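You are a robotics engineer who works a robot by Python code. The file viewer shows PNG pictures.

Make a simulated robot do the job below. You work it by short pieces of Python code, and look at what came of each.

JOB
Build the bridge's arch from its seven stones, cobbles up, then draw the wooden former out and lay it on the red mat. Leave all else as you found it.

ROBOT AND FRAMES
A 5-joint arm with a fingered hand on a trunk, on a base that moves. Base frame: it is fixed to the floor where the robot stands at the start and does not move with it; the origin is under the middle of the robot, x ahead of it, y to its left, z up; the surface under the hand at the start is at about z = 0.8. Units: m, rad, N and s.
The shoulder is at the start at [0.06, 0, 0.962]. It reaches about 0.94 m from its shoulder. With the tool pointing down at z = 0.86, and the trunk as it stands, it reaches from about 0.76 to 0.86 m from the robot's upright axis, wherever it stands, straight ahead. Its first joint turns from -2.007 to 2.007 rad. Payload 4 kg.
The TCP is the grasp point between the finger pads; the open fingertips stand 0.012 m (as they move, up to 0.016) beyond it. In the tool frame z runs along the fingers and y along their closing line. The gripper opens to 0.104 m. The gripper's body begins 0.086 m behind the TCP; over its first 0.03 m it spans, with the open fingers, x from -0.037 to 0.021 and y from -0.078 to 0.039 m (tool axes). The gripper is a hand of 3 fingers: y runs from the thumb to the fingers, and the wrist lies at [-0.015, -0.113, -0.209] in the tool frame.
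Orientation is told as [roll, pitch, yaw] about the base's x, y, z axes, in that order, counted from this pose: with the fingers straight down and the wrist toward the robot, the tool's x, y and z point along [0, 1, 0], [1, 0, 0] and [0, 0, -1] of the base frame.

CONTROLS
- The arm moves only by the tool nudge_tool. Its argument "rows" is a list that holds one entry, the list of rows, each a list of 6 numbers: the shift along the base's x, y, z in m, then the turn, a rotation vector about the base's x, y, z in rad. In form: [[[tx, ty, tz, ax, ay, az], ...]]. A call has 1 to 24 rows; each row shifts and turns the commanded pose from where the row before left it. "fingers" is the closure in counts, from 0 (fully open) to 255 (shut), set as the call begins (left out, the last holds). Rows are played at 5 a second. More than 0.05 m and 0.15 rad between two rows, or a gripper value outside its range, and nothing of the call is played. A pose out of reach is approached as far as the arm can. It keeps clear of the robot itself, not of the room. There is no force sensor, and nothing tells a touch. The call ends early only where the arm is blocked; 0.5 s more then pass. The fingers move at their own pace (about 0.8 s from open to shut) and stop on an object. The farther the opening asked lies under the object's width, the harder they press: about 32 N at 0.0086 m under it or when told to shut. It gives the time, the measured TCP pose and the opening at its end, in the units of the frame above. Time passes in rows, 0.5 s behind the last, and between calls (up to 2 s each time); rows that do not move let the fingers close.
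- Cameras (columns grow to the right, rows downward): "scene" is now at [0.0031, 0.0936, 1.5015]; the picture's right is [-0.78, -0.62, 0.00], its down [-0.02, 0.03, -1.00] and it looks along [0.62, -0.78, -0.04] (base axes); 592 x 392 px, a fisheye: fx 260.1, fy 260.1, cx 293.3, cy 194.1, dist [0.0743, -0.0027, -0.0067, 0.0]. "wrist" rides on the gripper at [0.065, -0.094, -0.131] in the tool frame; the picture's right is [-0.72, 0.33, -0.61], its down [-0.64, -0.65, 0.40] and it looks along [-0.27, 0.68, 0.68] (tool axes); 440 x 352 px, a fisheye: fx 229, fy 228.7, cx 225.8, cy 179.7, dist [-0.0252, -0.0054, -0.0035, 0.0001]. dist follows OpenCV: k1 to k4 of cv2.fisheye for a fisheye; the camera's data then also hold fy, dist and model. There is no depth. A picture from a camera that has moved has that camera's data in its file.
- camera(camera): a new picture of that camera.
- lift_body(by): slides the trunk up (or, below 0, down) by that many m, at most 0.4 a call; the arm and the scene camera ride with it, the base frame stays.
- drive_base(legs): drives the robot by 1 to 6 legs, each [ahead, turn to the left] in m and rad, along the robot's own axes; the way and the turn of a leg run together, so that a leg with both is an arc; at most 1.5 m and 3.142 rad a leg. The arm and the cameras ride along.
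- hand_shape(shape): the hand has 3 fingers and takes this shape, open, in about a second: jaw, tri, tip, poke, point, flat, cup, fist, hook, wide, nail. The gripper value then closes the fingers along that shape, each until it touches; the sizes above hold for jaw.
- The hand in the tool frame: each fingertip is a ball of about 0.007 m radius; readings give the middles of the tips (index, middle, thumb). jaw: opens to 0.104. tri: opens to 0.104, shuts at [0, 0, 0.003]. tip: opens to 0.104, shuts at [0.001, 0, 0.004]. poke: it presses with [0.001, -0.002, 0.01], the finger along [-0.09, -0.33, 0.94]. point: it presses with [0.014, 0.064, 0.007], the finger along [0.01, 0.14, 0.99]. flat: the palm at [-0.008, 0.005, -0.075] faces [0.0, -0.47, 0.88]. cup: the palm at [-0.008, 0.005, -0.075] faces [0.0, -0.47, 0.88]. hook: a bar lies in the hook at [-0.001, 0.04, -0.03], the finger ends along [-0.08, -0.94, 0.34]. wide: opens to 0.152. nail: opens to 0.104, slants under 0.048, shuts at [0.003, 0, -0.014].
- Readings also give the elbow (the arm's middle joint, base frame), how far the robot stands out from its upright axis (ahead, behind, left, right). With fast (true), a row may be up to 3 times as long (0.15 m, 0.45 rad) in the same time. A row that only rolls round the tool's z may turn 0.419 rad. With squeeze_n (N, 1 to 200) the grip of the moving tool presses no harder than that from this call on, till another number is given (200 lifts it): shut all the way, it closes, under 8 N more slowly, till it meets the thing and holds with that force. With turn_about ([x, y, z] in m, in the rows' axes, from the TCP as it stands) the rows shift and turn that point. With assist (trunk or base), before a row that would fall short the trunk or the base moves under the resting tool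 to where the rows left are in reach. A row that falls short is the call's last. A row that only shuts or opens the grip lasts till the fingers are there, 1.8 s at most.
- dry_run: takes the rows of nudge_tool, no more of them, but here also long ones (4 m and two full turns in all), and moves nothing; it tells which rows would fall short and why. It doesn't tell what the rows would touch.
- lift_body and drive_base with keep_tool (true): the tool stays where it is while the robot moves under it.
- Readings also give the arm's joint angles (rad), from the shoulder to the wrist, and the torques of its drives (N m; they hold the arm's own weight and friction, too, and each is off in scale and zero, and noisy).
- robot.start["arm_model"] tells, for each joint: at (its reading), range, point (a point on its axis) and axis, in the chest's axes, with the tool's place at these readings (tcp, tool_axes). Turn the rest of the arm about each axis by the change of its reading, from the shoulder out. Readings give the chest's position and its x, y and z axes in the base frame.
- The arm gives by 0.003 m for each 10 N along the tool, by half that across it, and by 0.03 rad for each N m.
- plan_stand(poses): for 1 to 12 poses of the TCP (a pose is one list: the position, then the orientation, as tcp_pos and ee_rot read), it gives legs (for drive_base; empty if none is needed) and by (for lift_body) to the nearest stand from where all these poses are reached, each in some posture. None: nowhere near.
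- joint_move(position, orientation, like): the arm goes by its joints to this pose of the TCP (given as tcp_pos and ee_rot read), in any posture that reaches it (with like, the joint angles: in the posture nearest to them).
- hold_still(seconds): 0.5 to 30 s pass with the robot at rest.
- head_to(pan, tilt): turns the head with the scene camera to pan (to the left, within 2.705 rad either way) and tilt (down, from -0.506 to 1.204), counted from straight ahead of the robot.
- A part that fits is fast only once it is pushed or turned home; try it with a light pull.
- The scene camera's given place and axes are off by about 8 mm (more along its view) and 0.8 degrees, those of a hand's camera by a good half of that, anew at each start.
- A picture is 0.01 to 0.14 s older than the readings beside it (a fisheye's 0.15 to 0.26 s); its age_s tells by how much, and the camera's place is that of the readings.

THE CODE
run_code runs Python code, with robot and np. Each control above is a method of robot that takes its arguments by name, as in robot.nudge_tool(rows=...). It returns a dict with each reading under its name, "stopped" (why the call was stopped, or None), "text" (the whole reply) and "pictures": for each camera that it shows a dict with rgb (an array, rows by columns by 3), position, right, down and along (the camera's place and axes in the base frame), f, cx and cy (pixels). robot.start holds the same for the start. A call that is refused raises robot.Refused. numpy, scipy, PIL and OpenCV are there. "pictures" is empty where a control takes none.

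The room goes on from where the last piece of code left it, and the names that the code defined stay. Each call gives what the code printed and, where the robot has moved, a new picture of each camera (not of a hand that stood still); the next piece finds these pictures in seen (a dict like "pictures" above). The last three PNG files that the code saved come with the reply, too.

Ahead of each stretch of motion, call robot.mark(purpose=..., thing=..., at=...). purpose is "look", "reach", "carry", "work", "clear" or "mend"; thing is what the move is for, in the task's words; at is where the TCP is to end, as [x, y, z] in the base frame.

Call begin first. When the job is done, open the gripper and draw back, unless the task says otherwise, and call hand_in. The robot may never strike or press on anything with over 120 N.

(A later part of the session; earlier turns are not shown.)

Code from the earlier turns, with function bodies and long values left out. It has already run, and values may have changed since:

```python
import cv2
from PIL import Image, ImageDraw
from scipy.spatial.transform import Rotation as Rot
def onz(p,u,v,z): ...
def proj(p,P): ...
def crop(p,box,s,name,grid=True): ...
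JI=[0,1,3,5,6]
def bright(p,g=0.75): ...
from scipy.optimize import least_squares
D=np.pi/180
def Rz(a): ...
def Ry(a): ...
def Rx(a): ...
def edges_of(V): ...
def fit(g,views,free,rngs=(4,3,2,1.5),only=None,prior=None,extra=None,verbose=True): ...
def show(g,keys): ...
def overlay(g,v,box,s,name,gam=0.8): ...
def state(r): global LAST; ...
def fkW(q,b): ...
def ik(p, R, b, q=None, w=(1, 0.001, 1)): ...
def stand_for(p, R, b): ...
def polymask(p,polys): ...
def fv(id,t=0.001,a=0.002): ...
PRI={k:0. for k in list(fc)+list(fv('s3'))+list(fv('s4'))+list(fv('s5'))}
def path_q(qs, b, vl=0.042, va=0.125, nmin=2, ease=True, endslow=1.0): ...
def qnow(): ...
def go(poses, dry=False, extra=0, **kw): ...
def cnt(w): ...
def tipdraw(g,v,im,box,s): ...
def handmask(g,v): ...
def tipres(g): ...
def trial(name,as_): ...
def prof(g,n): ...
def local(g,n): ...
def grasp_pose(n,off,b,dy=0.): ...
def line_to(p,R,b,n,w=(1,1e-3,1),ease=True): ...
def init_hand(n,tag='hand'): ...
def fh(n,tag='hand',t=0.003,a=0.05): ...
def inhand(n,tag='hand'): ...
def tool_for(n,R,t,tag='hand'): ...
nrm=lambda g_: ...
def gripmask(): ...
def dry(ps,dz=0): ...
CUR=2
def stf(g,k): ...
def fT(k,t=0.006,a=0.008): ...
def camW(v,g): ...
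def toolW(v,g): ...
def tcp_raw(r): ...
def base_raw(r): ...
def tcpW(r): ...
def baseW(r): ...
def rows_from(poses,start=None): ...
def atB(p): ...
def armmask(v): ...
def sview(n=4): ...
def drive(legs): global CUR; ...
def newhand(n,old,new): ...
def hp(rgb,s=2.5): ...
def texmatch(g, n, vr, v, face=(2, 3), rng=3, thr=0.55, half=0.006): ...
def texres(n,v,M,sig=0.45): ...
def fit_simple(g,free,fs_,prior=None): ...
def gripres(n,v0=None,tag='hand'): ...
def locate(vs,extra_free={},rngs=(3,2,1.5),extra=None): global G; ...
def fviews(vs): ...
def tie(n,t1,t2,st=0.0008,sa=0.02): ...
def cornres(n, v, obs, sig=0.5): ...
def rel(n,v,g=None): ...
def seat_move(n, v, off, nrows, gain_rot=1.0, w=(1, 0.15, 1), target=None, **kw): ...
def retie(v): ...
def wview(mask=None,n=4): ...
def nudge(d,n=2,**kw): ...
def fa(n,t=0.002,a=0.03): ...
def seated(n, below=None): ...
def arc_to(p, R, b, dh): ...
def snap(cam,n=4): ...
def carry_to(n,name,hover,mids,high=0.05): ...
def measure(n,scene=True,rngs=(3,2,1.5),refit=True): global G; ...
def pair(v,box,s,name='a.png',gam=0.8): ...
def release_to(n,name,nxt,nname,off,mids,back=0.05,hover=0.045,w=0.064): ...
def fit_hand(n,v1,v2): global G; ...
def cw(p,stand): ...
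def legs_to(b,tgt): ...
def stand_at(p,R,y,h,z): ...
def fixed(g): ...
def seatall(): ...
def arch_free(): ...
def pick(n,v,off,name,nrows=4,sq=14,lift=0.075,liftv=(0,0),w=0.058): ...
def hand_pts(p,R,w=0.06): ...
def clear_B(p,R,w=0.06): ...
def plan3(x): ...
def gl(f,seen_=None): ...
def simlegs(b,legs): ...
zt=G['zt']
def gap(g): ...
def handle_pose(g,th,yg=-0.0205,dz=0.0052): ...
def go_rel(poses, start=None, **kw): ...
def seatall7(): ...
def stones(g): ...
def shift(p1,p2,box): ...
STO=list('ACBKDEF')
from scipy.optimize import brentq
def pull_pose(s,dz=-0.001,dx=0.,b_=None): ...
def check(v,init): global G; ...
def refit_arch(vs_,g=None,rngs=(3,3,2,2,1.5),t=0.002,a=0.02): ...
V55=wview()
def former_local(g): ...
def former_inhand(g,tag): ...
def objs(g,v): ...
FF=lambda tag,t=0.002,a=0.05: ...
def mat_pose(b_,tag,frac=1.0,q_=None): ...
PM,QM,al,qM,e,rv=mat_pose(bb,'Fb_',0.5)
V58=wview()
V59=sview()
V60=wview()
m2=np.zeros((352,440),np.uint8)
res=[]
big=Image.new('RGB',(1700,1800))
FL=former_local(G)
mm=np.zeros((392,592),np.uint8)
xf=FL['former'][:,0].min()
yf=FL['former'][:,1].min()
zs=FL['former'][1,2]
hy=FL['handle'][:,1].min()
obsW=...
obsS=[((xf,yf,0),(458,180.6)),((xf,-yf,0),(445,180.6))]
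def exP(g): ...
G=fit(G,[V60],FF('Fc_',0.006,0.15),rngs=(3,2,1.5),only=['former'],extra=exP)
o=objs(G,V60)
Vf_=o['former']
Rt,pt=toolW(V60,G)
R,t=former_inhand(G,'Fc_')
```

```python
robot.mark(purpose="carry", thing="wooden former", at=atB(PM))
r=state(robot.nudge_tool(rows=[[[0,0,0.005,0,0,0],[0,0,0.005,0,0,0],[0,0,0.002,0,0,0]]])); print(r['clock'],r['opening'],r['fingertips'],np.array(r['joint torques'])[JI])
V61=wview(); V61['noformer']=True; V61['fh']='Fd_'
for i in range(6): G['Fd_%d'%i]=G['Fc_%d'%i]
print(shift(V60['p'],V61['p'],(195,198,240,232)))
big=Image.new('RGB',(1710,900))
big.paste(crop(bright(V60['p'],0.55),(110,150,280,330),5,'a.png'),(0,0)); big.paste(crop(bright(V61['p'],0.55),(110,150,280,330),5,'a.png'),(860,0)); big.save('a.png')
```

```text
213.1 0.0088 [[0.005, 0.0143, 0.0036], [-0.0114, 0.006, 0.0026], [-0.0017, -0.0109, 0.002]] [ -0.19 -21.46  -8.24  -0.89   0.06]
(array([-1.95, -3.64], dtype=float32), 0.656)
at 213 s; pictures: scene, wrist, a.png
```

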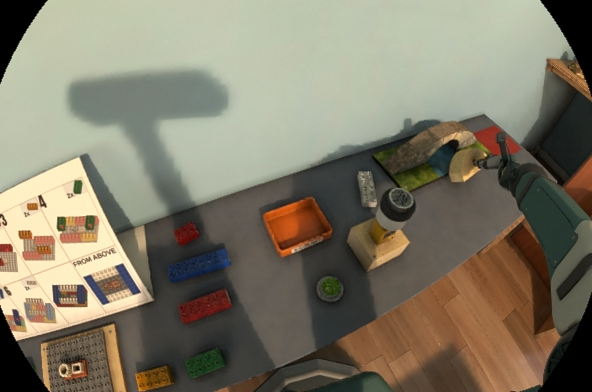

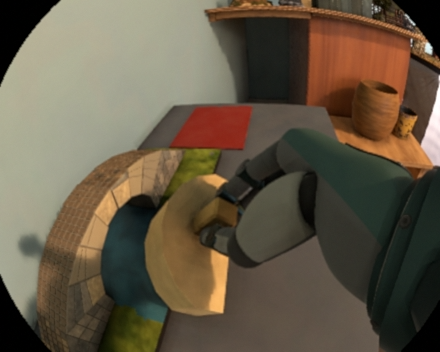

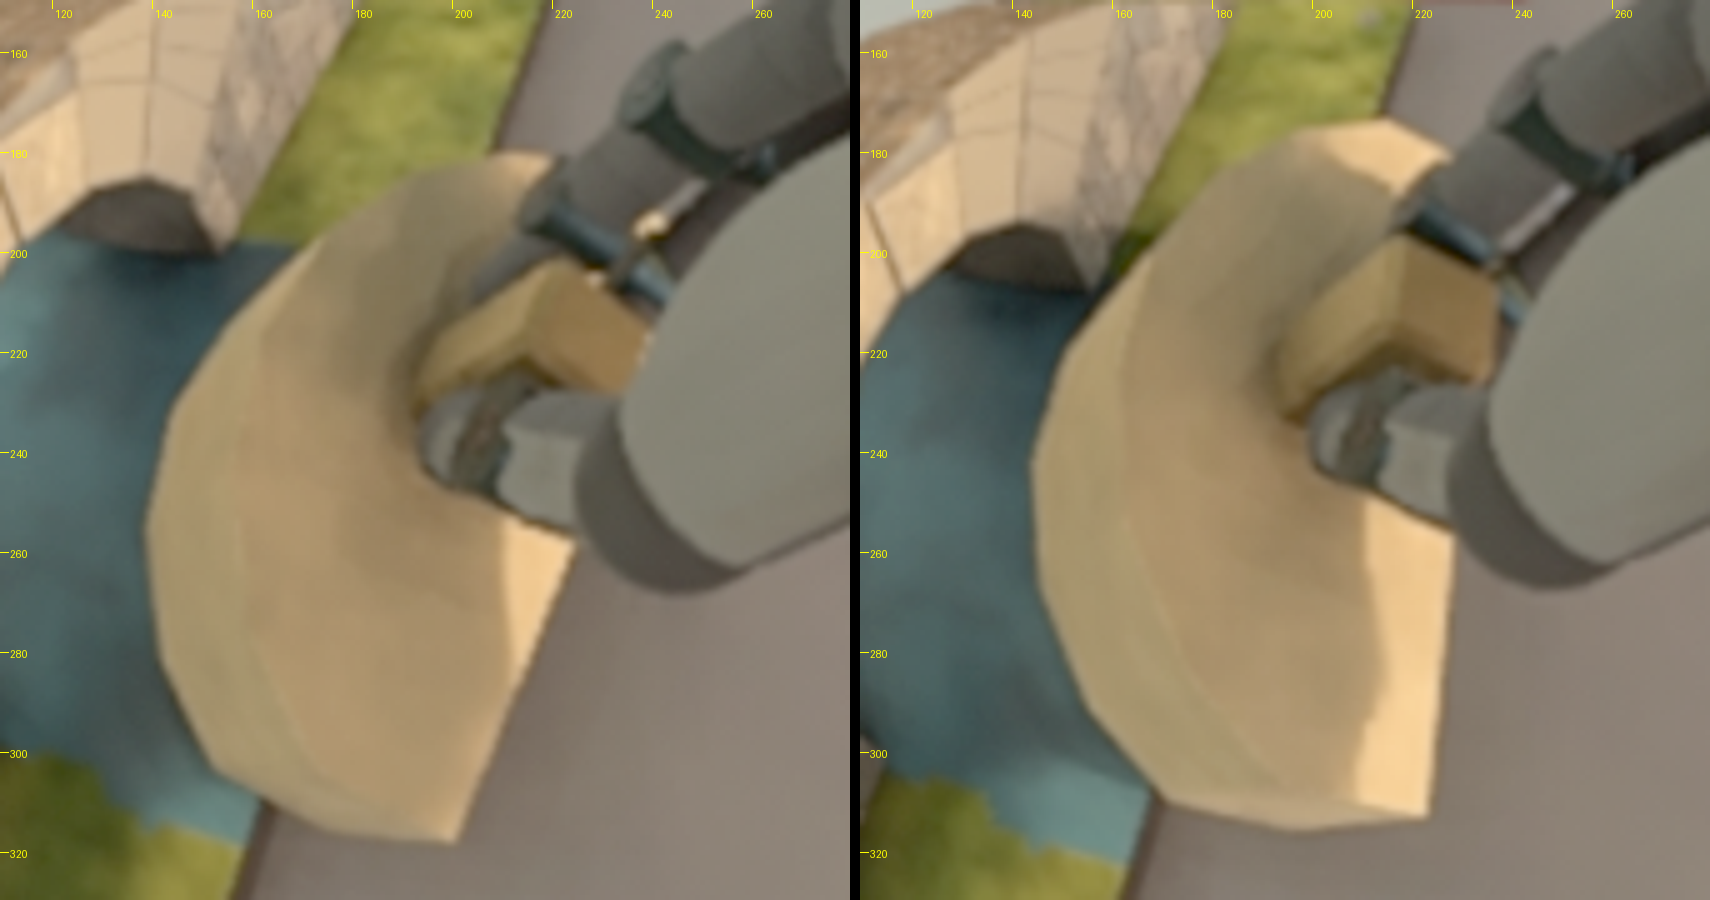

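```python
V62=sview(); V62['noformer']=True
m2=np.zeros((352,440),np.uint8); cv2.fillPoly(m2,[np.array([(140,255),(142,220),(170,188),(195,170),(235,168),(235,262),(226,320),(160,318)],np.int32)],1)
V61['mask0']=V61['mask']; V61['mask']=V61['mask0']|(m2>0); V61['fh']=None
for i in range(6): G[V61['id']+'_%d'%i]=G[V55['id']+'_%d'%i]
G=fit(G,[V61],{k:x*2 for k,x in fviews([V61]).items()},rngs=(5,3,2,1.5),only=['aL','aR','board']+STO); show(G,fv(V61['id']))
V61['mask']=V61['mask0']; V61['fh']='Fd_'
obsW=[((xf,yf,0),(223,312.7)),((xf,-yf,0),(196,315.2)),((xf,-yf,zs),(170,309)),((-xf,yf,zs),(215,173.5)),((0.009,hy,0.0376),(218.5,196.8)),((0.009,hy,0.020),(237.5,206))]
def exP(g):
    Rt,pt=toolW(V61,g); R,t=former_inhand(g,'Fd_'); W_=lambda x:pt+Rt@(R@np.array(x)+t)
    return np.concatenate([(proj(camW(V61,g),W_(x))-u)/0.7 for x,u in obsW])
fr=FF('Fd_',0.006,0.4); names=list(fr); x0=np.array([G[k] for k in names]); sg=np.array(list(fr.values()))
sol=least_squares(lambda x:np.r_[exP({**G,**dict(zip(names,x0+x*sg))}),x],np.zeros(6)); G.update(zip(names,x0+sol.x*sg)); print(exP(G).round(1))
G=fit(G,[V61],FF('Fd_',0.004,0.1),rngs=(3,2,1.5),only=['former'],extra=exP); show(G,FF('Fd_')); print(exP(G).round(1))
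o=objs(G,V61); Vf_=o['former']; print('lowest pts',(Vf_[np.argsort(Vf_[:,2])[:4]]*1000).round(1).tolist(),'rear y',Vf_[:,1].max())
Rt,pt=toolW(V61,G); R,t=former_inhand(G,'Fd_'); print('former in W',Rot.from_matrix(Rt@R).as_euler('ZYX',degrees=True).round(1),'tcp',pt)
for t_ in LAST['fingertips']: print('tip in former',((np.array(t_)-t)@R*1000).round(1))
pair(V61,(110,150,280,330),5,'a.png',0.55)
box=(420,125,510,195); s=10
im=crop(bright(V62['p'],0.7),box,s,'b.png'); im2=im.copy(); dd=ImageDraw.Draw(im2); cam=camW(V62,G)
for i,j in edges_of(Vf_):
    a_,c_=(proj(cam,Vf_[[i,j]])-box[:2]+0.5)*s; dd.line([tuple(a_),tuple(c_)],fill=(0,255,255))
big=Image.new('RGB',(1810,700)); big.paste(im2,(0,0)); big.paste(im,(910,0)); big.save('b.png')
```

```text
rms 0.55 728
w116_0=-0.5(0.4)  w116_1=2.0(0.5)  w116_2=3.4(0.4)  w116_3=-0.4(0.1)  w116_4=0.3(0.1)  w116_5=-0.3(0.1)
[-1.   0.3 -1.1 -0.4  1.9  0.6 -0.3  0.1  0.3 -0.5  0.1 -0. ]
rms 0.442 183
Fd_0=3.7(0.3)  Fd_1=5.7(0.2)  Fd_2=0.3(0.4)  Fd_3=-52.5(0.3)  Fd_4=-10.9(0.3)  Fd_5=11.1(0.3)
[-0.6  0.6 -0.2  0.2  2.6  0.9  1.2  1.2  0.8 -0.7  0.7 -0.1]
lowest pts [[-55.5, -99.1, 812.1], [76.0, -87.3, 823.9], [-58.5, -81.0, 828.1], [73.0, -69.1, 839.9]] rear y -0.044046564273741304
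former in W [  5.1  -5.1 -48.9] tcp [ 0.00201009 -0.11565681  0.88615444]
tip in former [ 11.2 -42.5  30.6]
tip in former [ -0.7 -41.5  16.6]
tip in former [-14.9 -41.4  30. ]
at 213 s; pictures: a.png, b.png
```

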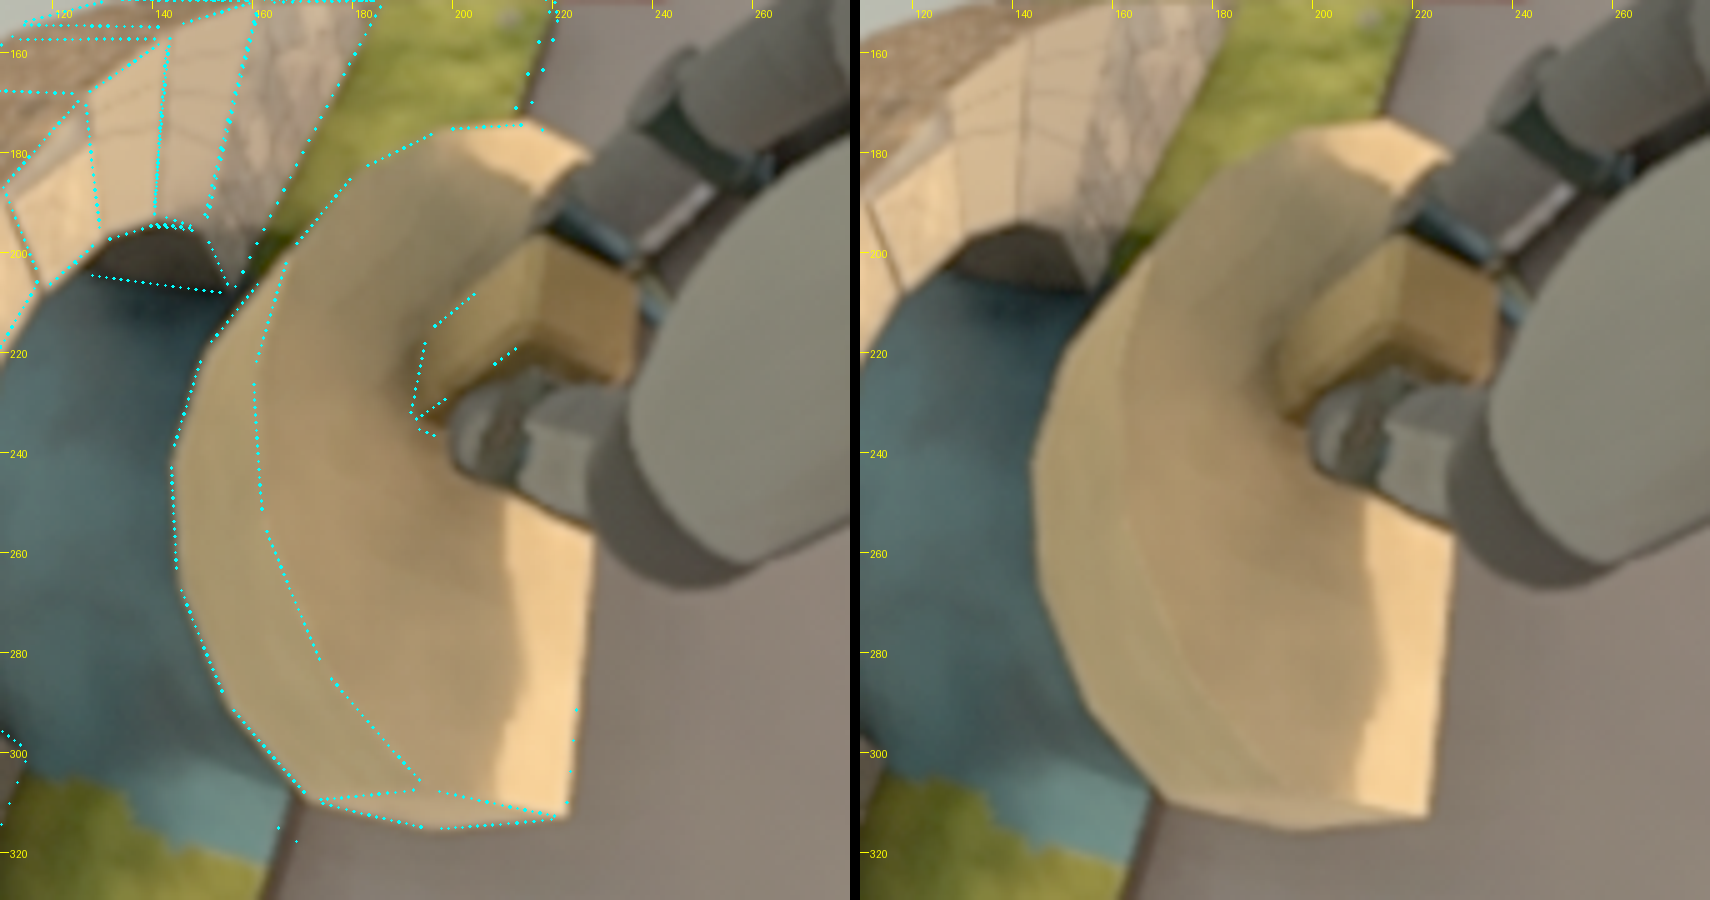

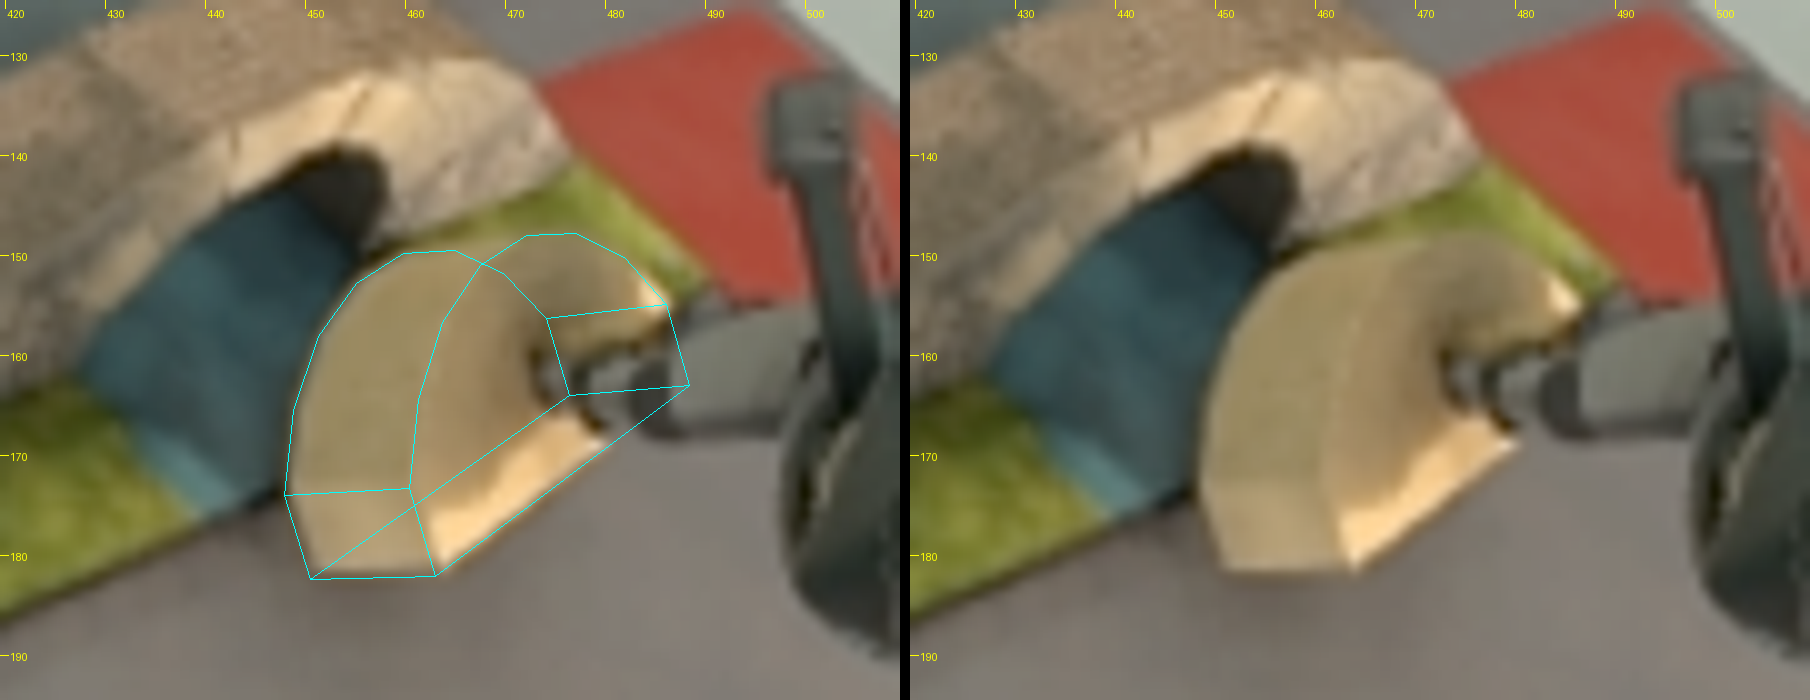

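```python
robot.mark(purpose="carry", thing="wooden former", at=atB(PM))
r=drive([[0.33,0.0]]); print(r['fingertips'],r['clock'])
V63=sview(); V64=wview()
for v in (V63,V64): v['noformer']=True
V64['fh']='Fe_'
for i in range(6): G['Fe_%d'%i]=G['Fd_%d'%i]
G=fit(G,[V64],FF('Fe_',0.001,0.05),rngs=(3,2,1.5),only=['former']); show(G,FF('Fe_'))
G=fit(G,[V63],{**fT(CUR),**fviews([V63])},rngs=(5,3,2,1.5),prior=PRI,only=['aL','aR','board']+STO); show(G,fT(CUR)); print(baseW(LAST))
pair(V64,(20,100,280,352),3,'a.png',0.6); pair(V63,(290,100,500,210),4,'b.png')
```

```text
stand 15 [-0.2952 -0.6067 -0.157   0.8377] None open 0.0088
[[0.0081, 0.0141, 0.0039], [-0.0113, 0.0047, 0.0021], [0.001, -0.0113, 0.0016]] 215.3
rms 0.357 175
Fe_0=4.4(0.2)  Fe_1=5.7(0.2)  Fe_2=1.7(0.4)  Fe_3=-51.6(0.3)  Fe_4=-13.5(0.4)  Fe_5=13.2(0.2)
rms 0.449 466
T15x=-1.3(1.8)  T15y=3.9(1.5)  T15yaw=-0.3(0.1)
[-0.29577993 -0.60395879 -0.16221717  0.8377    ]
at 215 s; pictures: scene, wrist, a.png, b.png
```

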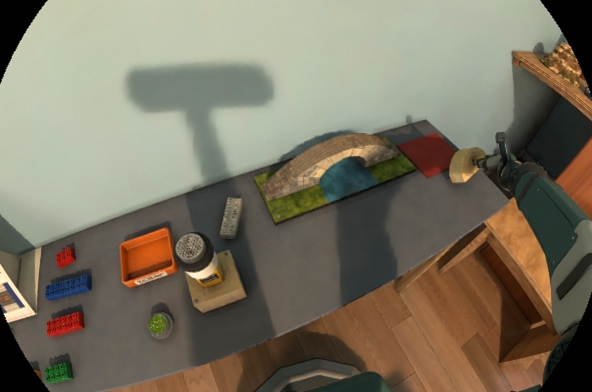

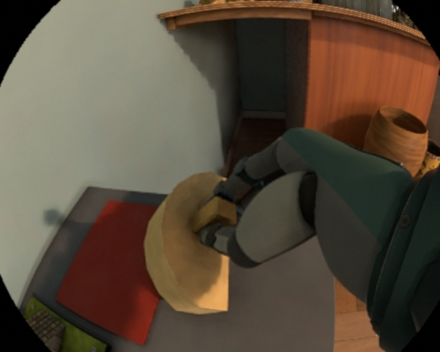

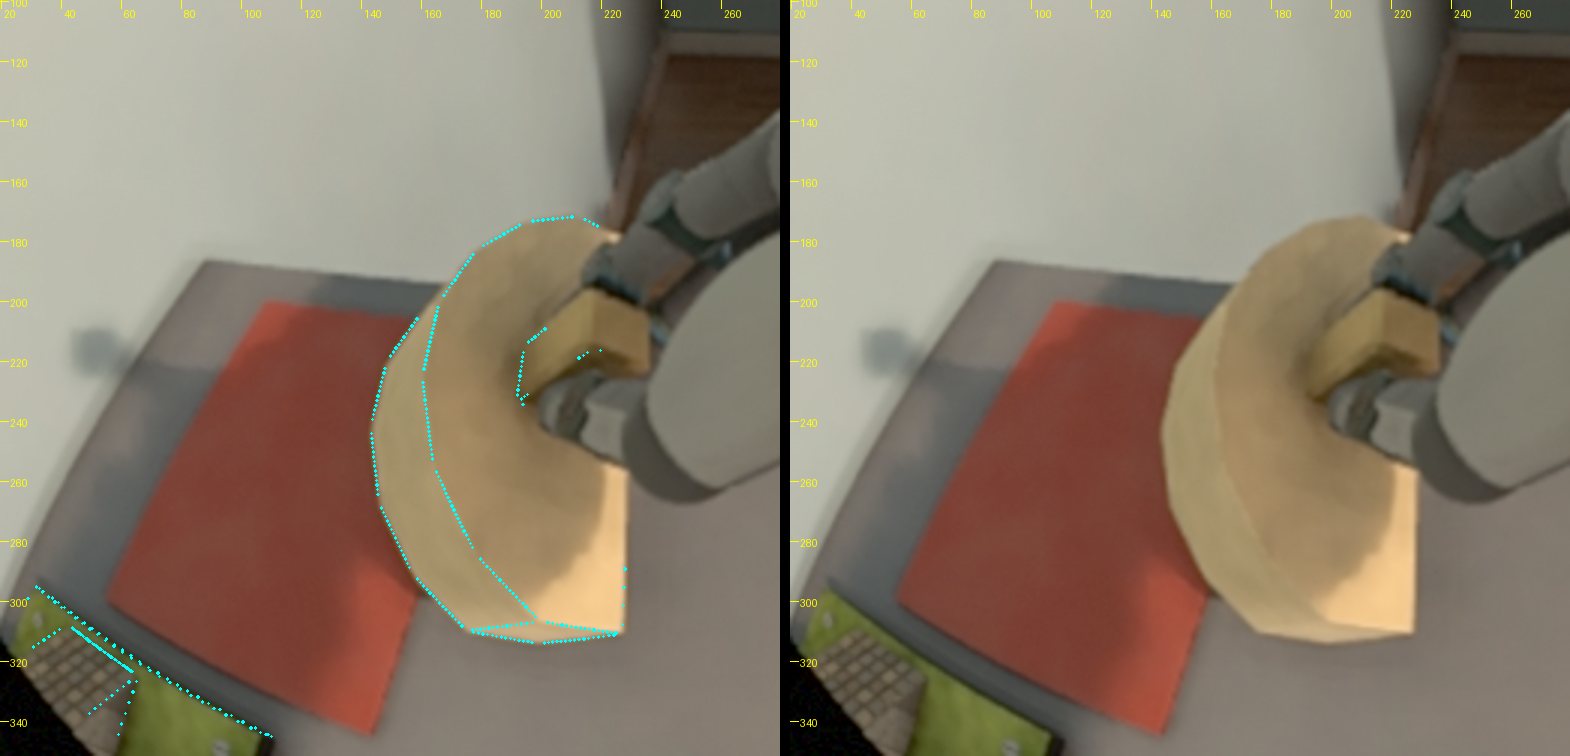

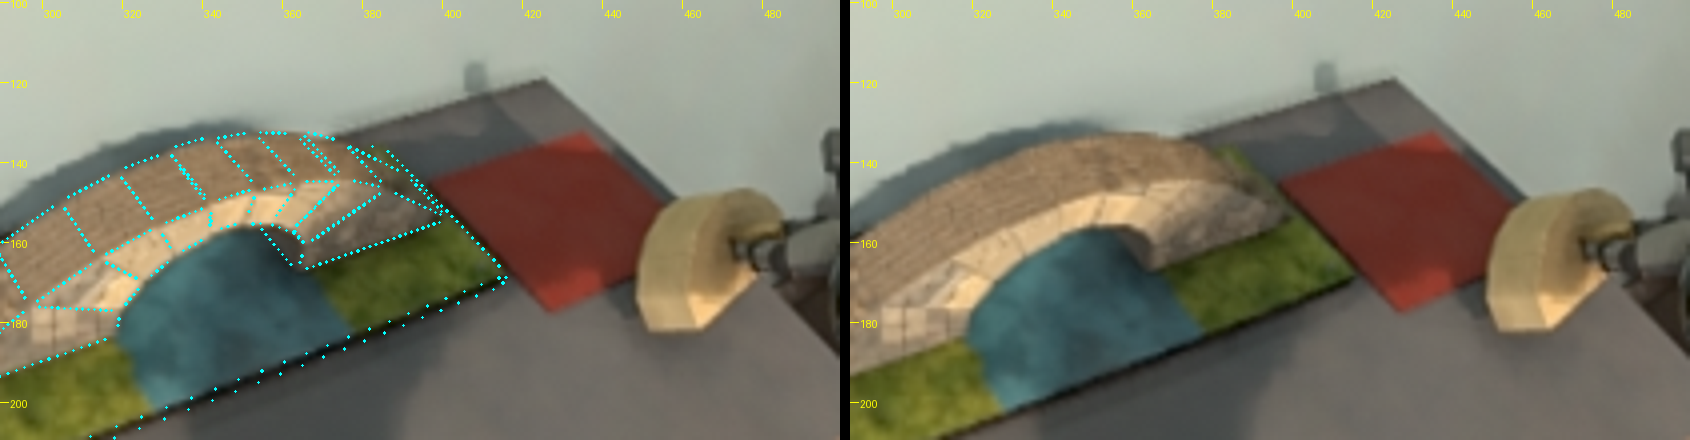

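```python
b=baseW(LAST); c=camW(V64,G)
mc=np.array([onz(c,*u,zt) for u in [(54.5,298.5),(108,199.5),(143.5,345)]]); print(mc.round(4))
c=camW(V63,G); mc2=np.array([onz(c,*u,zt) for u in [(397,145),(435.5,131.8),(427,177.5)]]); print(mc2.round(4))
MAT=np.array([0.315,-0.031,zt+0.001])
def edge_pose(tau,E,tag='Fe_',q_=None):
    R,t=former_inhand(G,tag)
    def T(al):
        Rf=Rz(al)@Rx(tau); Rt=Rf@R.T; return E-Rf@np.array([0,0.0216,0])-Rt@t,Rt
    def f(al):
        P,Q=T(al); q,e,rv=ik(P,Q,b,q_ if q_ is not None else qnow(),w=(1,1,1)); return (Q@rv)[2]
    al=brentq(f,-0.7,0.7,xtol=1e-5); P,Q=T(al); q,e,rv=ik(P,Q,b,qnow(),w=(1,1,1)); return P,Q,al,q,e,rv
for tau in (-48,-40,-30,-20,-15,-10,-5,0):
    P,Q,al,q,e,rv=edge_pose(tau*D,MAT+[0,0.028,0])
    hp=hand_pts(P,Q,0.02); low=min((round((c_[2]-r_-zt)*1000),nm) for nm,c_,r_ in hp if nm not in('index','middle','thumb'))
    box=min((P+Q@np.array([x_,y_,z_]))[2]-zt for x_ in (-0.037,0.021) for y_ in (-0.078,0.039) for z_ in (-0.086,-0.116))
    wr=P+Q@np.array([-0.015,-0.113,-0.209])
    print(tau,P.round(3),'theta',round(-np.arcsin(Q[2,2])/D,1),'yaw',round(al/D,1),q[JI].round(2),round(e,4),low,round(box*1000),wr.round(3))
Rt,pt=toolW(V64,G); R,t=former_inhand(G,'Fe_'); print(Rot.from_matrix(Rt@R).as_euler('ZYX',degrees=True).round(1),qnow()[JI])
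```

```text
[[ 0.2264  0.0413  0.7965]
 [ 0.4092  0.0436  0.7965]
 [ 0.2254 -0.1023  0.7965]]
[[ 0.2296  0.0394  0.7965]
 [ 0.4117  0.0441  0.7965]
 [ 0.2275 -0.1002  0.7965]]
-48 [ 0.315 -0.026  0.865] theta 45.3 yaw 13.9 [-0.93  0.81  0.95  0.51  1.13] 0.0 (77, 'knuckle') 99 [ 0.214 -0.178  1.017]
-40 [ 0.315 -0.035  0.861] theta 37.4 yaw 8.3 [-0.92  0.73  1.14  0.32  1.27] 0.0 (68, 'knuckle') 82 [ 0.201 -0.196  0.995]
-30 [ 0.312 -0.045  0.855] theta 27.5 yaw 2.9 [-0.92  0.68  1.33  0.08  1.44] 0.0 (53, 'knuckle') 58 [ 0.185 -0.216  0.961]
-20 [ 0.309 -0.054  0.847] theta 17.6 yaw -0.9 [-0.92  0.66  1.47 -0.17  1.58] 0.0 (36, 'knuckle') 33 [ 0.171 -0.232  0.923]
-15 [ 0.308 -0.058  0.842] theta 12.6 yaw -2.3 [-0.91  0.67  1.53 -0.29  1.65] 0.0 (27, 'knuckle') 19 [ 0.165 -0.239  0.902]
-10 [ 0.306 -0.061  0.837] theta 7.7 yaw -3.4 [-0.91  0.69  1.57 -0.41  1.71] 0.0 (17, 'knuckle') 6 [ 0.16  -0.244  0.881]
-5 [ 0.305 -0.065  0.832] theta 2.7 yaw -4.3 [-0.91  0.71  1.6  -0.53  1.77] 0.0 (3, 'knuckle') -7 [ 0.156 -0.248  0.859]
0 [ 0.304 -0.067  0.826] theta -2.3 yaw -4.9 [-0.91  0.74  1.62 -0.65  1.83] 0.0 (-15, 'wrist') -22 [ 0.153 -0.25   0.836]
[  8.   -7.1 -48.2] [-0.778  0.463  1.508  0.19   1.047]
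at 215 s; pictures: none, as the robot has not moved
```

```python
E0=MAT+[0.001,0.027,0]
Rt,pt=toolW(V64,G); pq,Rq=fkW(qnow(),b); print('meas-model',((pt-pq)*1000).round(1))
wps=[qnow()]+[edge_pose(tau*D,E0+np.array(d_))[3] for tau,d_ in ((-46,[0,-0.05,0.016]),(-38,[0,-0.008,0.009]),(-28,[0,0,0.004]),(-20,[0,0,0.003]),(-13,[0,0,0.001]))]
ps=path_q(wps,b,vl=0.028,va=0.085)
R,t=former_inhand(G,'Fe_'); VFl=FL['former']@R.T+t
for P,Q in ps:
    V_=VFl@Q.T+P; print((P*1000).round(0),'low',round((V_[:,2].min()-zt)*1000,1),'ymax',V_[:,1].max().round(3),'xmin',V_[:,0].min().round(3),Rot.from_matrix(Q@R).as_euler('ZYX',degrees=True).round(0))
txt=dry(ps); print(txt)
if 'every row' in txt:
    robot.mark(purpose="carry", thing="wooden former", at=atB(ps[-1][0]))
    r=go_rel(ps); CMD=ps[-1]; print(r['fingertips'])
    V65=sview(); V66=wview()
    for v in (V65,V66): v['noformer']=True
    V66['fh']='Ff_'
    for i in range(6): G['Ff_%d'%i]=G['Fe_%d'%i]
    G=fit(G,[V66],FF('Ff_',0.002,0.08),rngs=(5,3,2,1.5),only=['former']); show(G,FF('Ff_'))
    Rt,pt=toolW(V66,G); R,t=former_inhand(G,'Ff_'); print('former in W',Rot.from_matrix(Rt@R).as_euler('ZYX',degrees=True).round(1))
    Vf_=objs(G,V66)['former']; print((Vf_[[0,9,10,19]]*1000).round(1).tolist())
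    pair(V66,(90,120,290,352),4,'a.png',0.6); crop(bright(V65['p'],0.75),(380,105,500,195),11,'b.png')
```

```text
meas-model [-1.2  0.8 -1.2]
[ 328. -153.  888.] low 17.8 ymax -0.081 xmin 0.266 [  9.  -6. -49.]
[ 326. -127.  893.] low 24.5 ymax -0.055 xmin 0.262 [ 10.  -4. -49.]
[ 323. -101.  895.] low 28.7 ymax -0.029 xmin 0.257 [ 10.  -2. -47.]
[316. -80. 882.] low 18.7 ymax -0.007 xmin 0.249 [ 10.  -0. -46.]
[311. -63. 865.] low 1.7 ymax 0.011 xmin 0.243 [  9.   1. -43.]
[313. -48. 866.] low 5.7 ymax 0.026 xmin 0.246 [  7.   0. -39.]
[317. -43. 874.] low 16.1 ymax 0.032 xmin 0.252 [  5.  -1. -35.]
[315. -45. 865.] low 10.1 ymax 0.03 xmin 0.251 [  3.  -0. -31.]
[312. -49. 856.] low 4.5 ymax 0.026 xmin 0.249 [  1.   0. -27.]
[311. -53. 851.] low 3.6 ymax 0.021 xmin 0.25 [ -0.   0. -22.]
[310. -57. 848.] low 4.0 ymax 0.016 xmin 0.249 [ -2.  -0. -18.]
[309. -59. 843.] low 2.7 ymax 0.013 xmin 0.248 [ -3.  -0. -15.]
[308. -60. 841.] low 2.0 ymax 0.011 xmin 0.248 [ -3.  -0. -13.]
every row is in reach
n=13 max 0.026 0.080 tcp [308.2 -59.1 840.3] ang [-155.3  -71.6  -54.5] err [ 0.1  1.3 -0.7] [ 0.  -0.3  0.2] open 0.0087 tau [ -0.24 -22.05  -6.74  -0.57  -0.05] chest 0.8377
[[0.0071, 0.0126, 0.003], [-0.01, 0.0062, 0.0029], [-0.0001, -0.0122, 0.0017]]
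rms 0.42 173
Ff_0=3.0(0.2)  Ff_1=6.0(0.3)  Ff_2=2.2(0.5)  Ff_3=-50.0(0.3)  Ff_4=-14.1(0.4)  Ff_5=8.0(0.2)
former in W [ -8.    0.4 -12. ]
[[246.7, -36.6, 808.5], [378.0, -55.0, 807.5], [252.6, 5.3, 799.5], [383.8, -13.2, 798.6]]
at 218 s; pictures: scene, wrist, a.png, b.png
```

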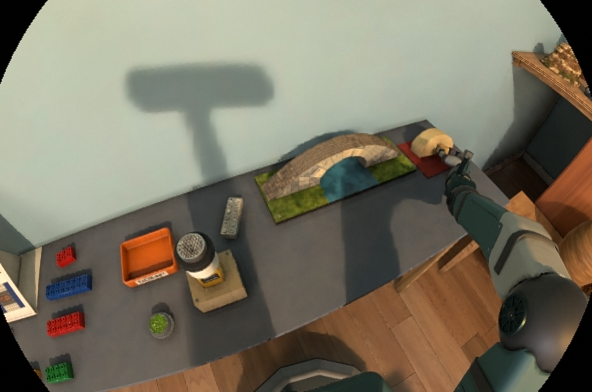

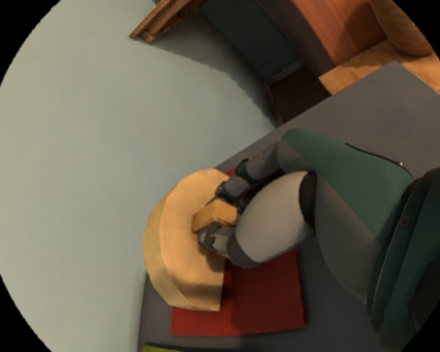

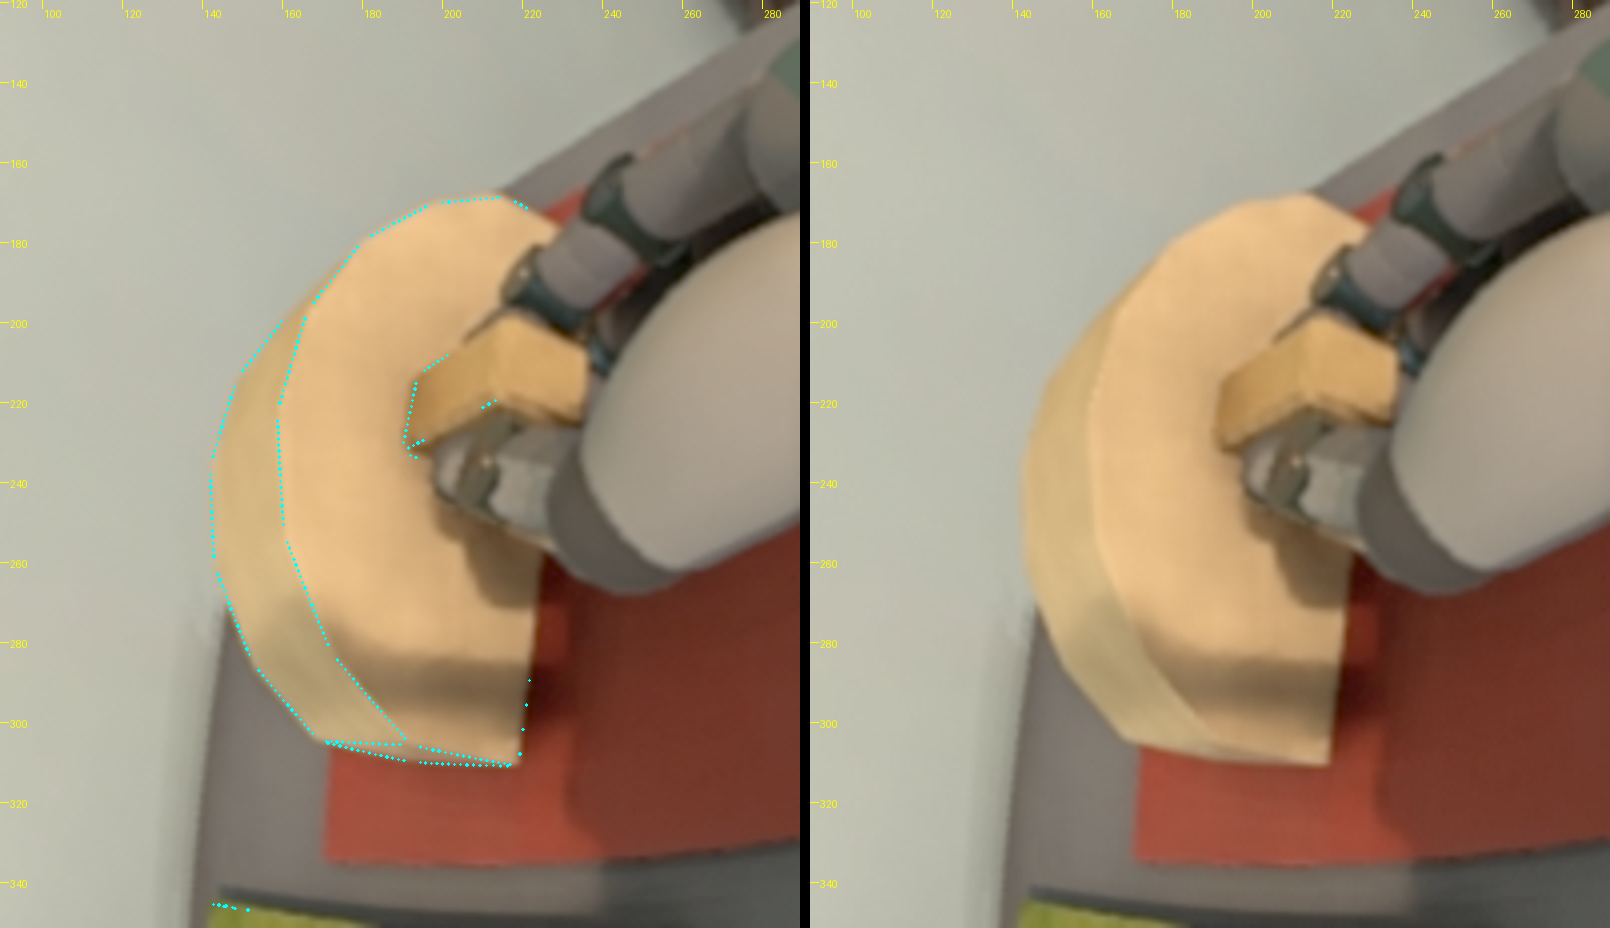

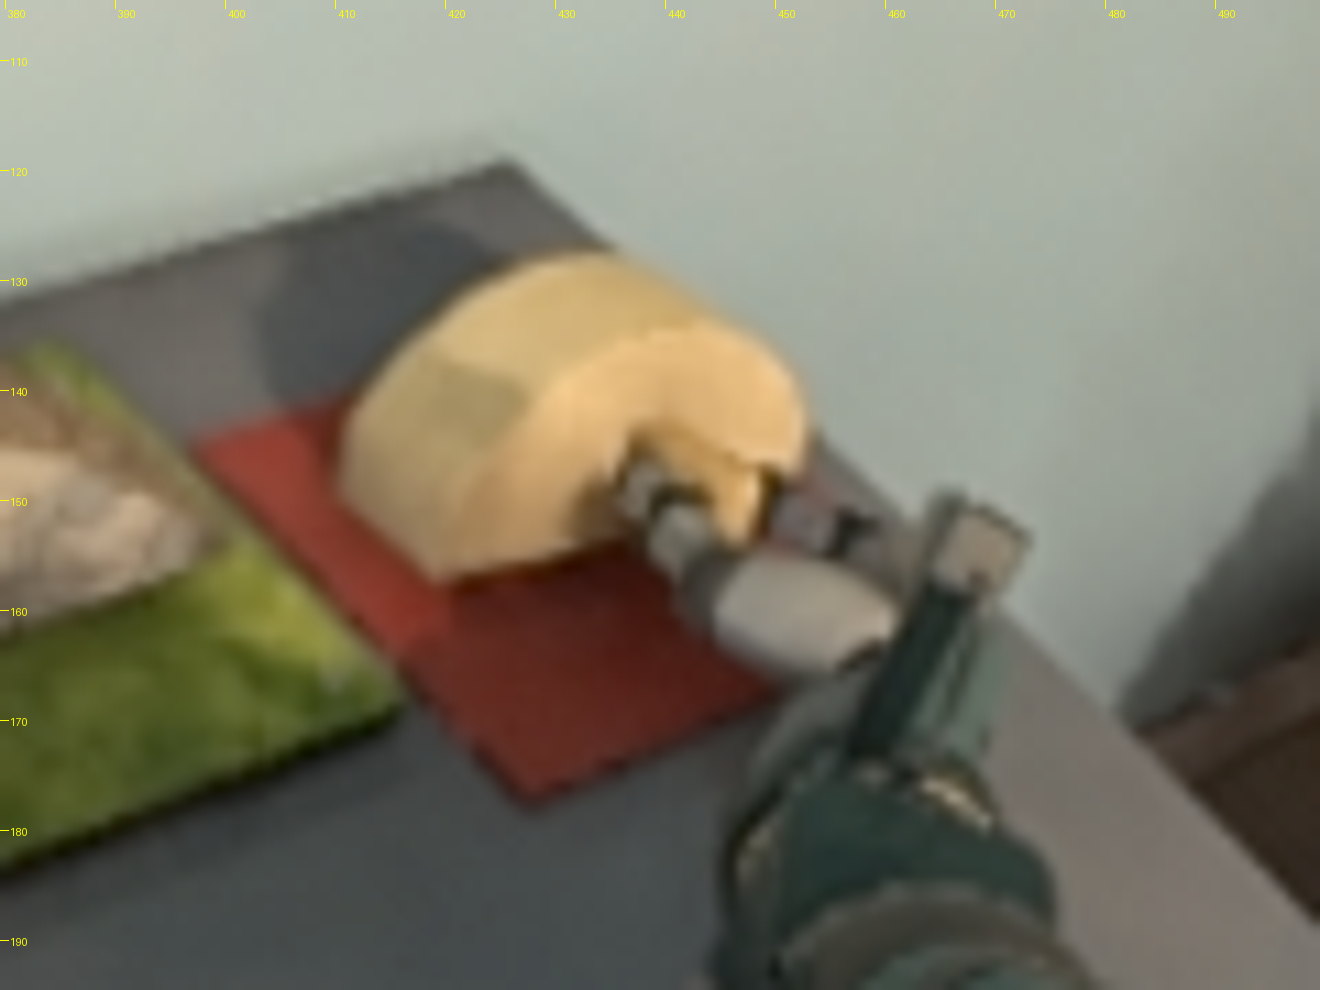

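```python
P0_,R0_=CMD; PE=P0_+np.array([-0.035,-0.10,0.10])
robot.mark(purpose="clear", thing="wooden former", at=atB(PE))
r=state(robot.nudge_tool(rows=[[[0.]*6]*2],fingers=cnt(0.052))); print(r['opening'],r['fingertips'],np.array(r['joint torques'])[JI])
V67=wview(); V67['noformer']=True; V67['fm']=True
G.update(Mx=0.315,My=-0.025,Myaw=-8*D,Mz=0.001)
fr={'Mx':0.01,'My':0.01,'Myaw':0.1,'Mz':0.002}
G=fit(G,[V67],fr,rngs=(6,4,3,2,1.5),only=['former','handle']); show(G,fr)
Rt,pt=toolW(V67,G)
for t_ in r['fingertips']: print('tip in former',(Rz(-G['Myaw'])@(pt+Rt@np.array(t_)-[G['Mx'],G['My'],zt+G['Mz']])*1000).round(1))
pair(V67,(110,140,290,340),4,'a.png',0.6)
```

```text
0.0539 [[0.0059, 0.0331, 0.0033], [-0.0107, 0.033, 0.0041], [0.0001, -0.0353, 0.0028]] [ -0.21 -23.61  -7.32  -0.77  -0.09]
rms 0.521 215
Mx=316.0(0.2)  My=-24.0(0.4)  Myaw=-10.5(0.2)  Mz=2.0(0.2)
tip in former [ 32.4 -35.   35.7]
tip in former [ 27.9 -37.3  19.8]
tip in former [-35.1 -34.5  48.2]
at 220 s; pictures: scene, wrist, a.png
```

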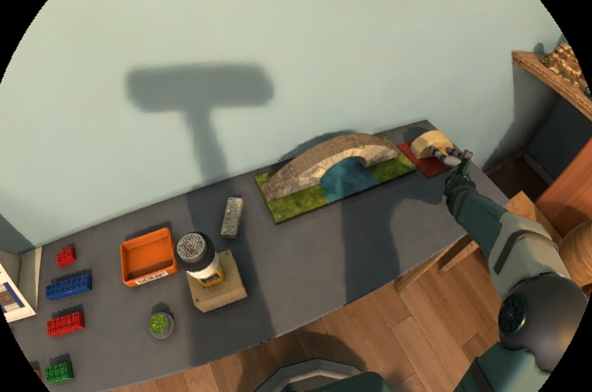

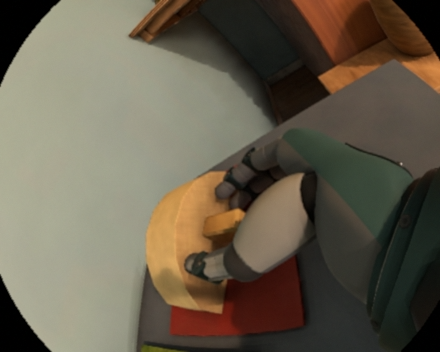

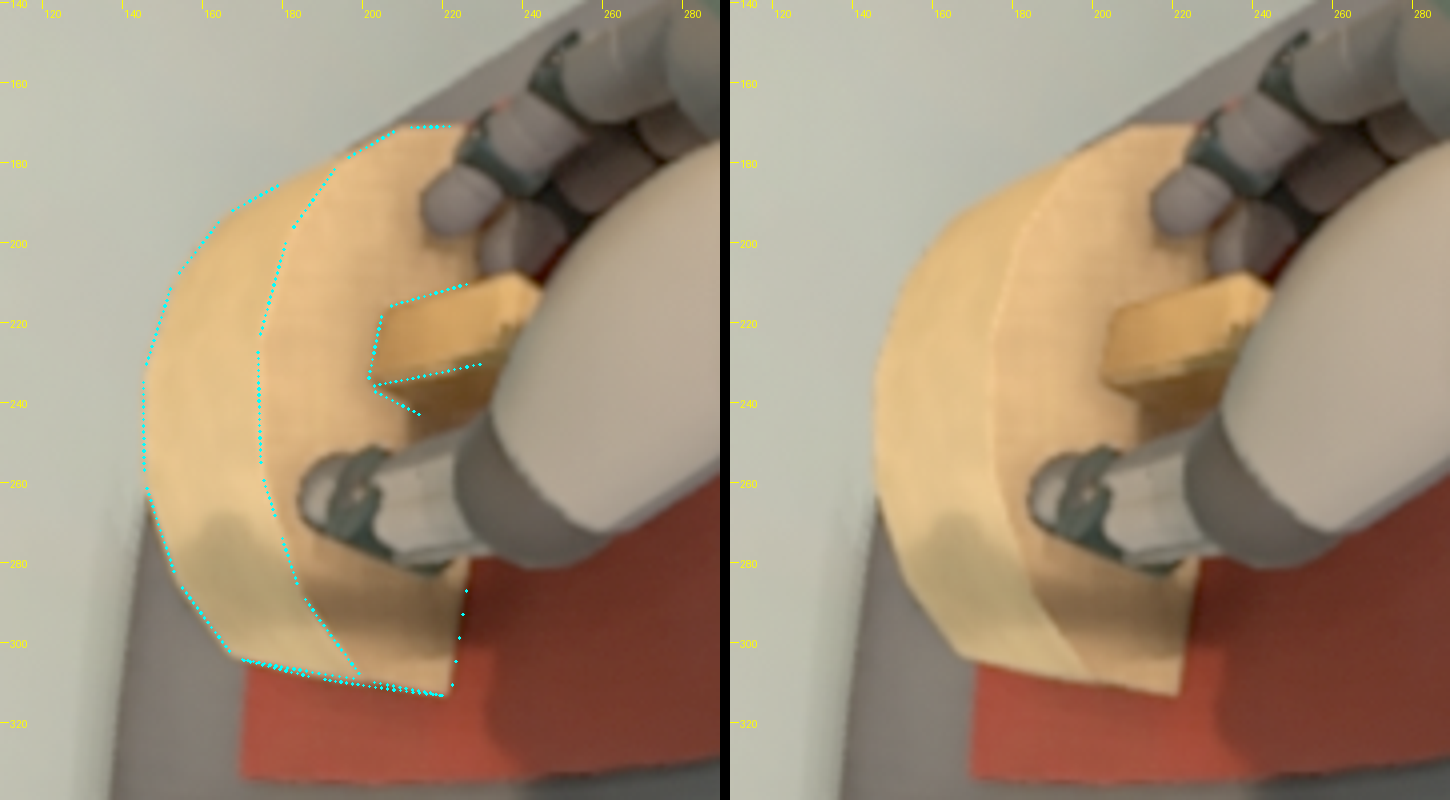

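```python
b=baseW(LAST); qs_=qnow(); P0_,R0_=fkW(qs_,b)
qa,_,_=ik(P0_+[-0.006,-0.030,0.018],R0_,b,qs_,w=(1,1,1))
PE=P0_+np.array([-0.05,-0.13,0.11]); qb,_,_=ik(PE,Rx(-12*D)@R0_,b,qa,w=(1,1,1))
ps=path_q([qs_,qa,qb],b,vl=0.035,va=0.1)
for P,Q in ps: print((P*1000).round(0),min((round((c_[2]-r_-zt)*1000),nm) for nm,c_,r_ in hand_pts(P,Q,0.104)))
robot.mark(purpose="clear", thing="wooden former", at=atB(PE))
r=go_rel(ps,fingers=0)
V68=sview(); V69=wview()
for v in (V68,V69): v['noformer']=True; v['fm']=True
crop(bright(V68['p'],0.8),(240,100,480,235),7,'a.png'); crop(bright(V69['p'],0.65),(0,120,300,352),4,'b.png')
```

```text
[306. -77. 847.] (17, 'middle')
[301. -99. 868.] (39, 'middle')
[ 295. -121.  890.] (62, 'middle')
[ 286. -145.  909.] (81, 'middle')
[ 274. -168.  927.] (99, 'middle')
[ 263. -185.  943.] (116, 'middle')
[ 259. -191.  950.] (123, 'middle')
n=7 max 0.032 0.067 tcp [ 257.9 -188.3  949.7] ang [-132.8  -64.1  -28.2] err [-0.8  3.1 -0.2] [ 0.5  0.2 -0.1] open 0.098 tau [ -0.21 -14.98  -7.64  -0.68  -0.08] chest 0.8377
at 223 s; pictures: scene, wrist, a.png, b.png
```

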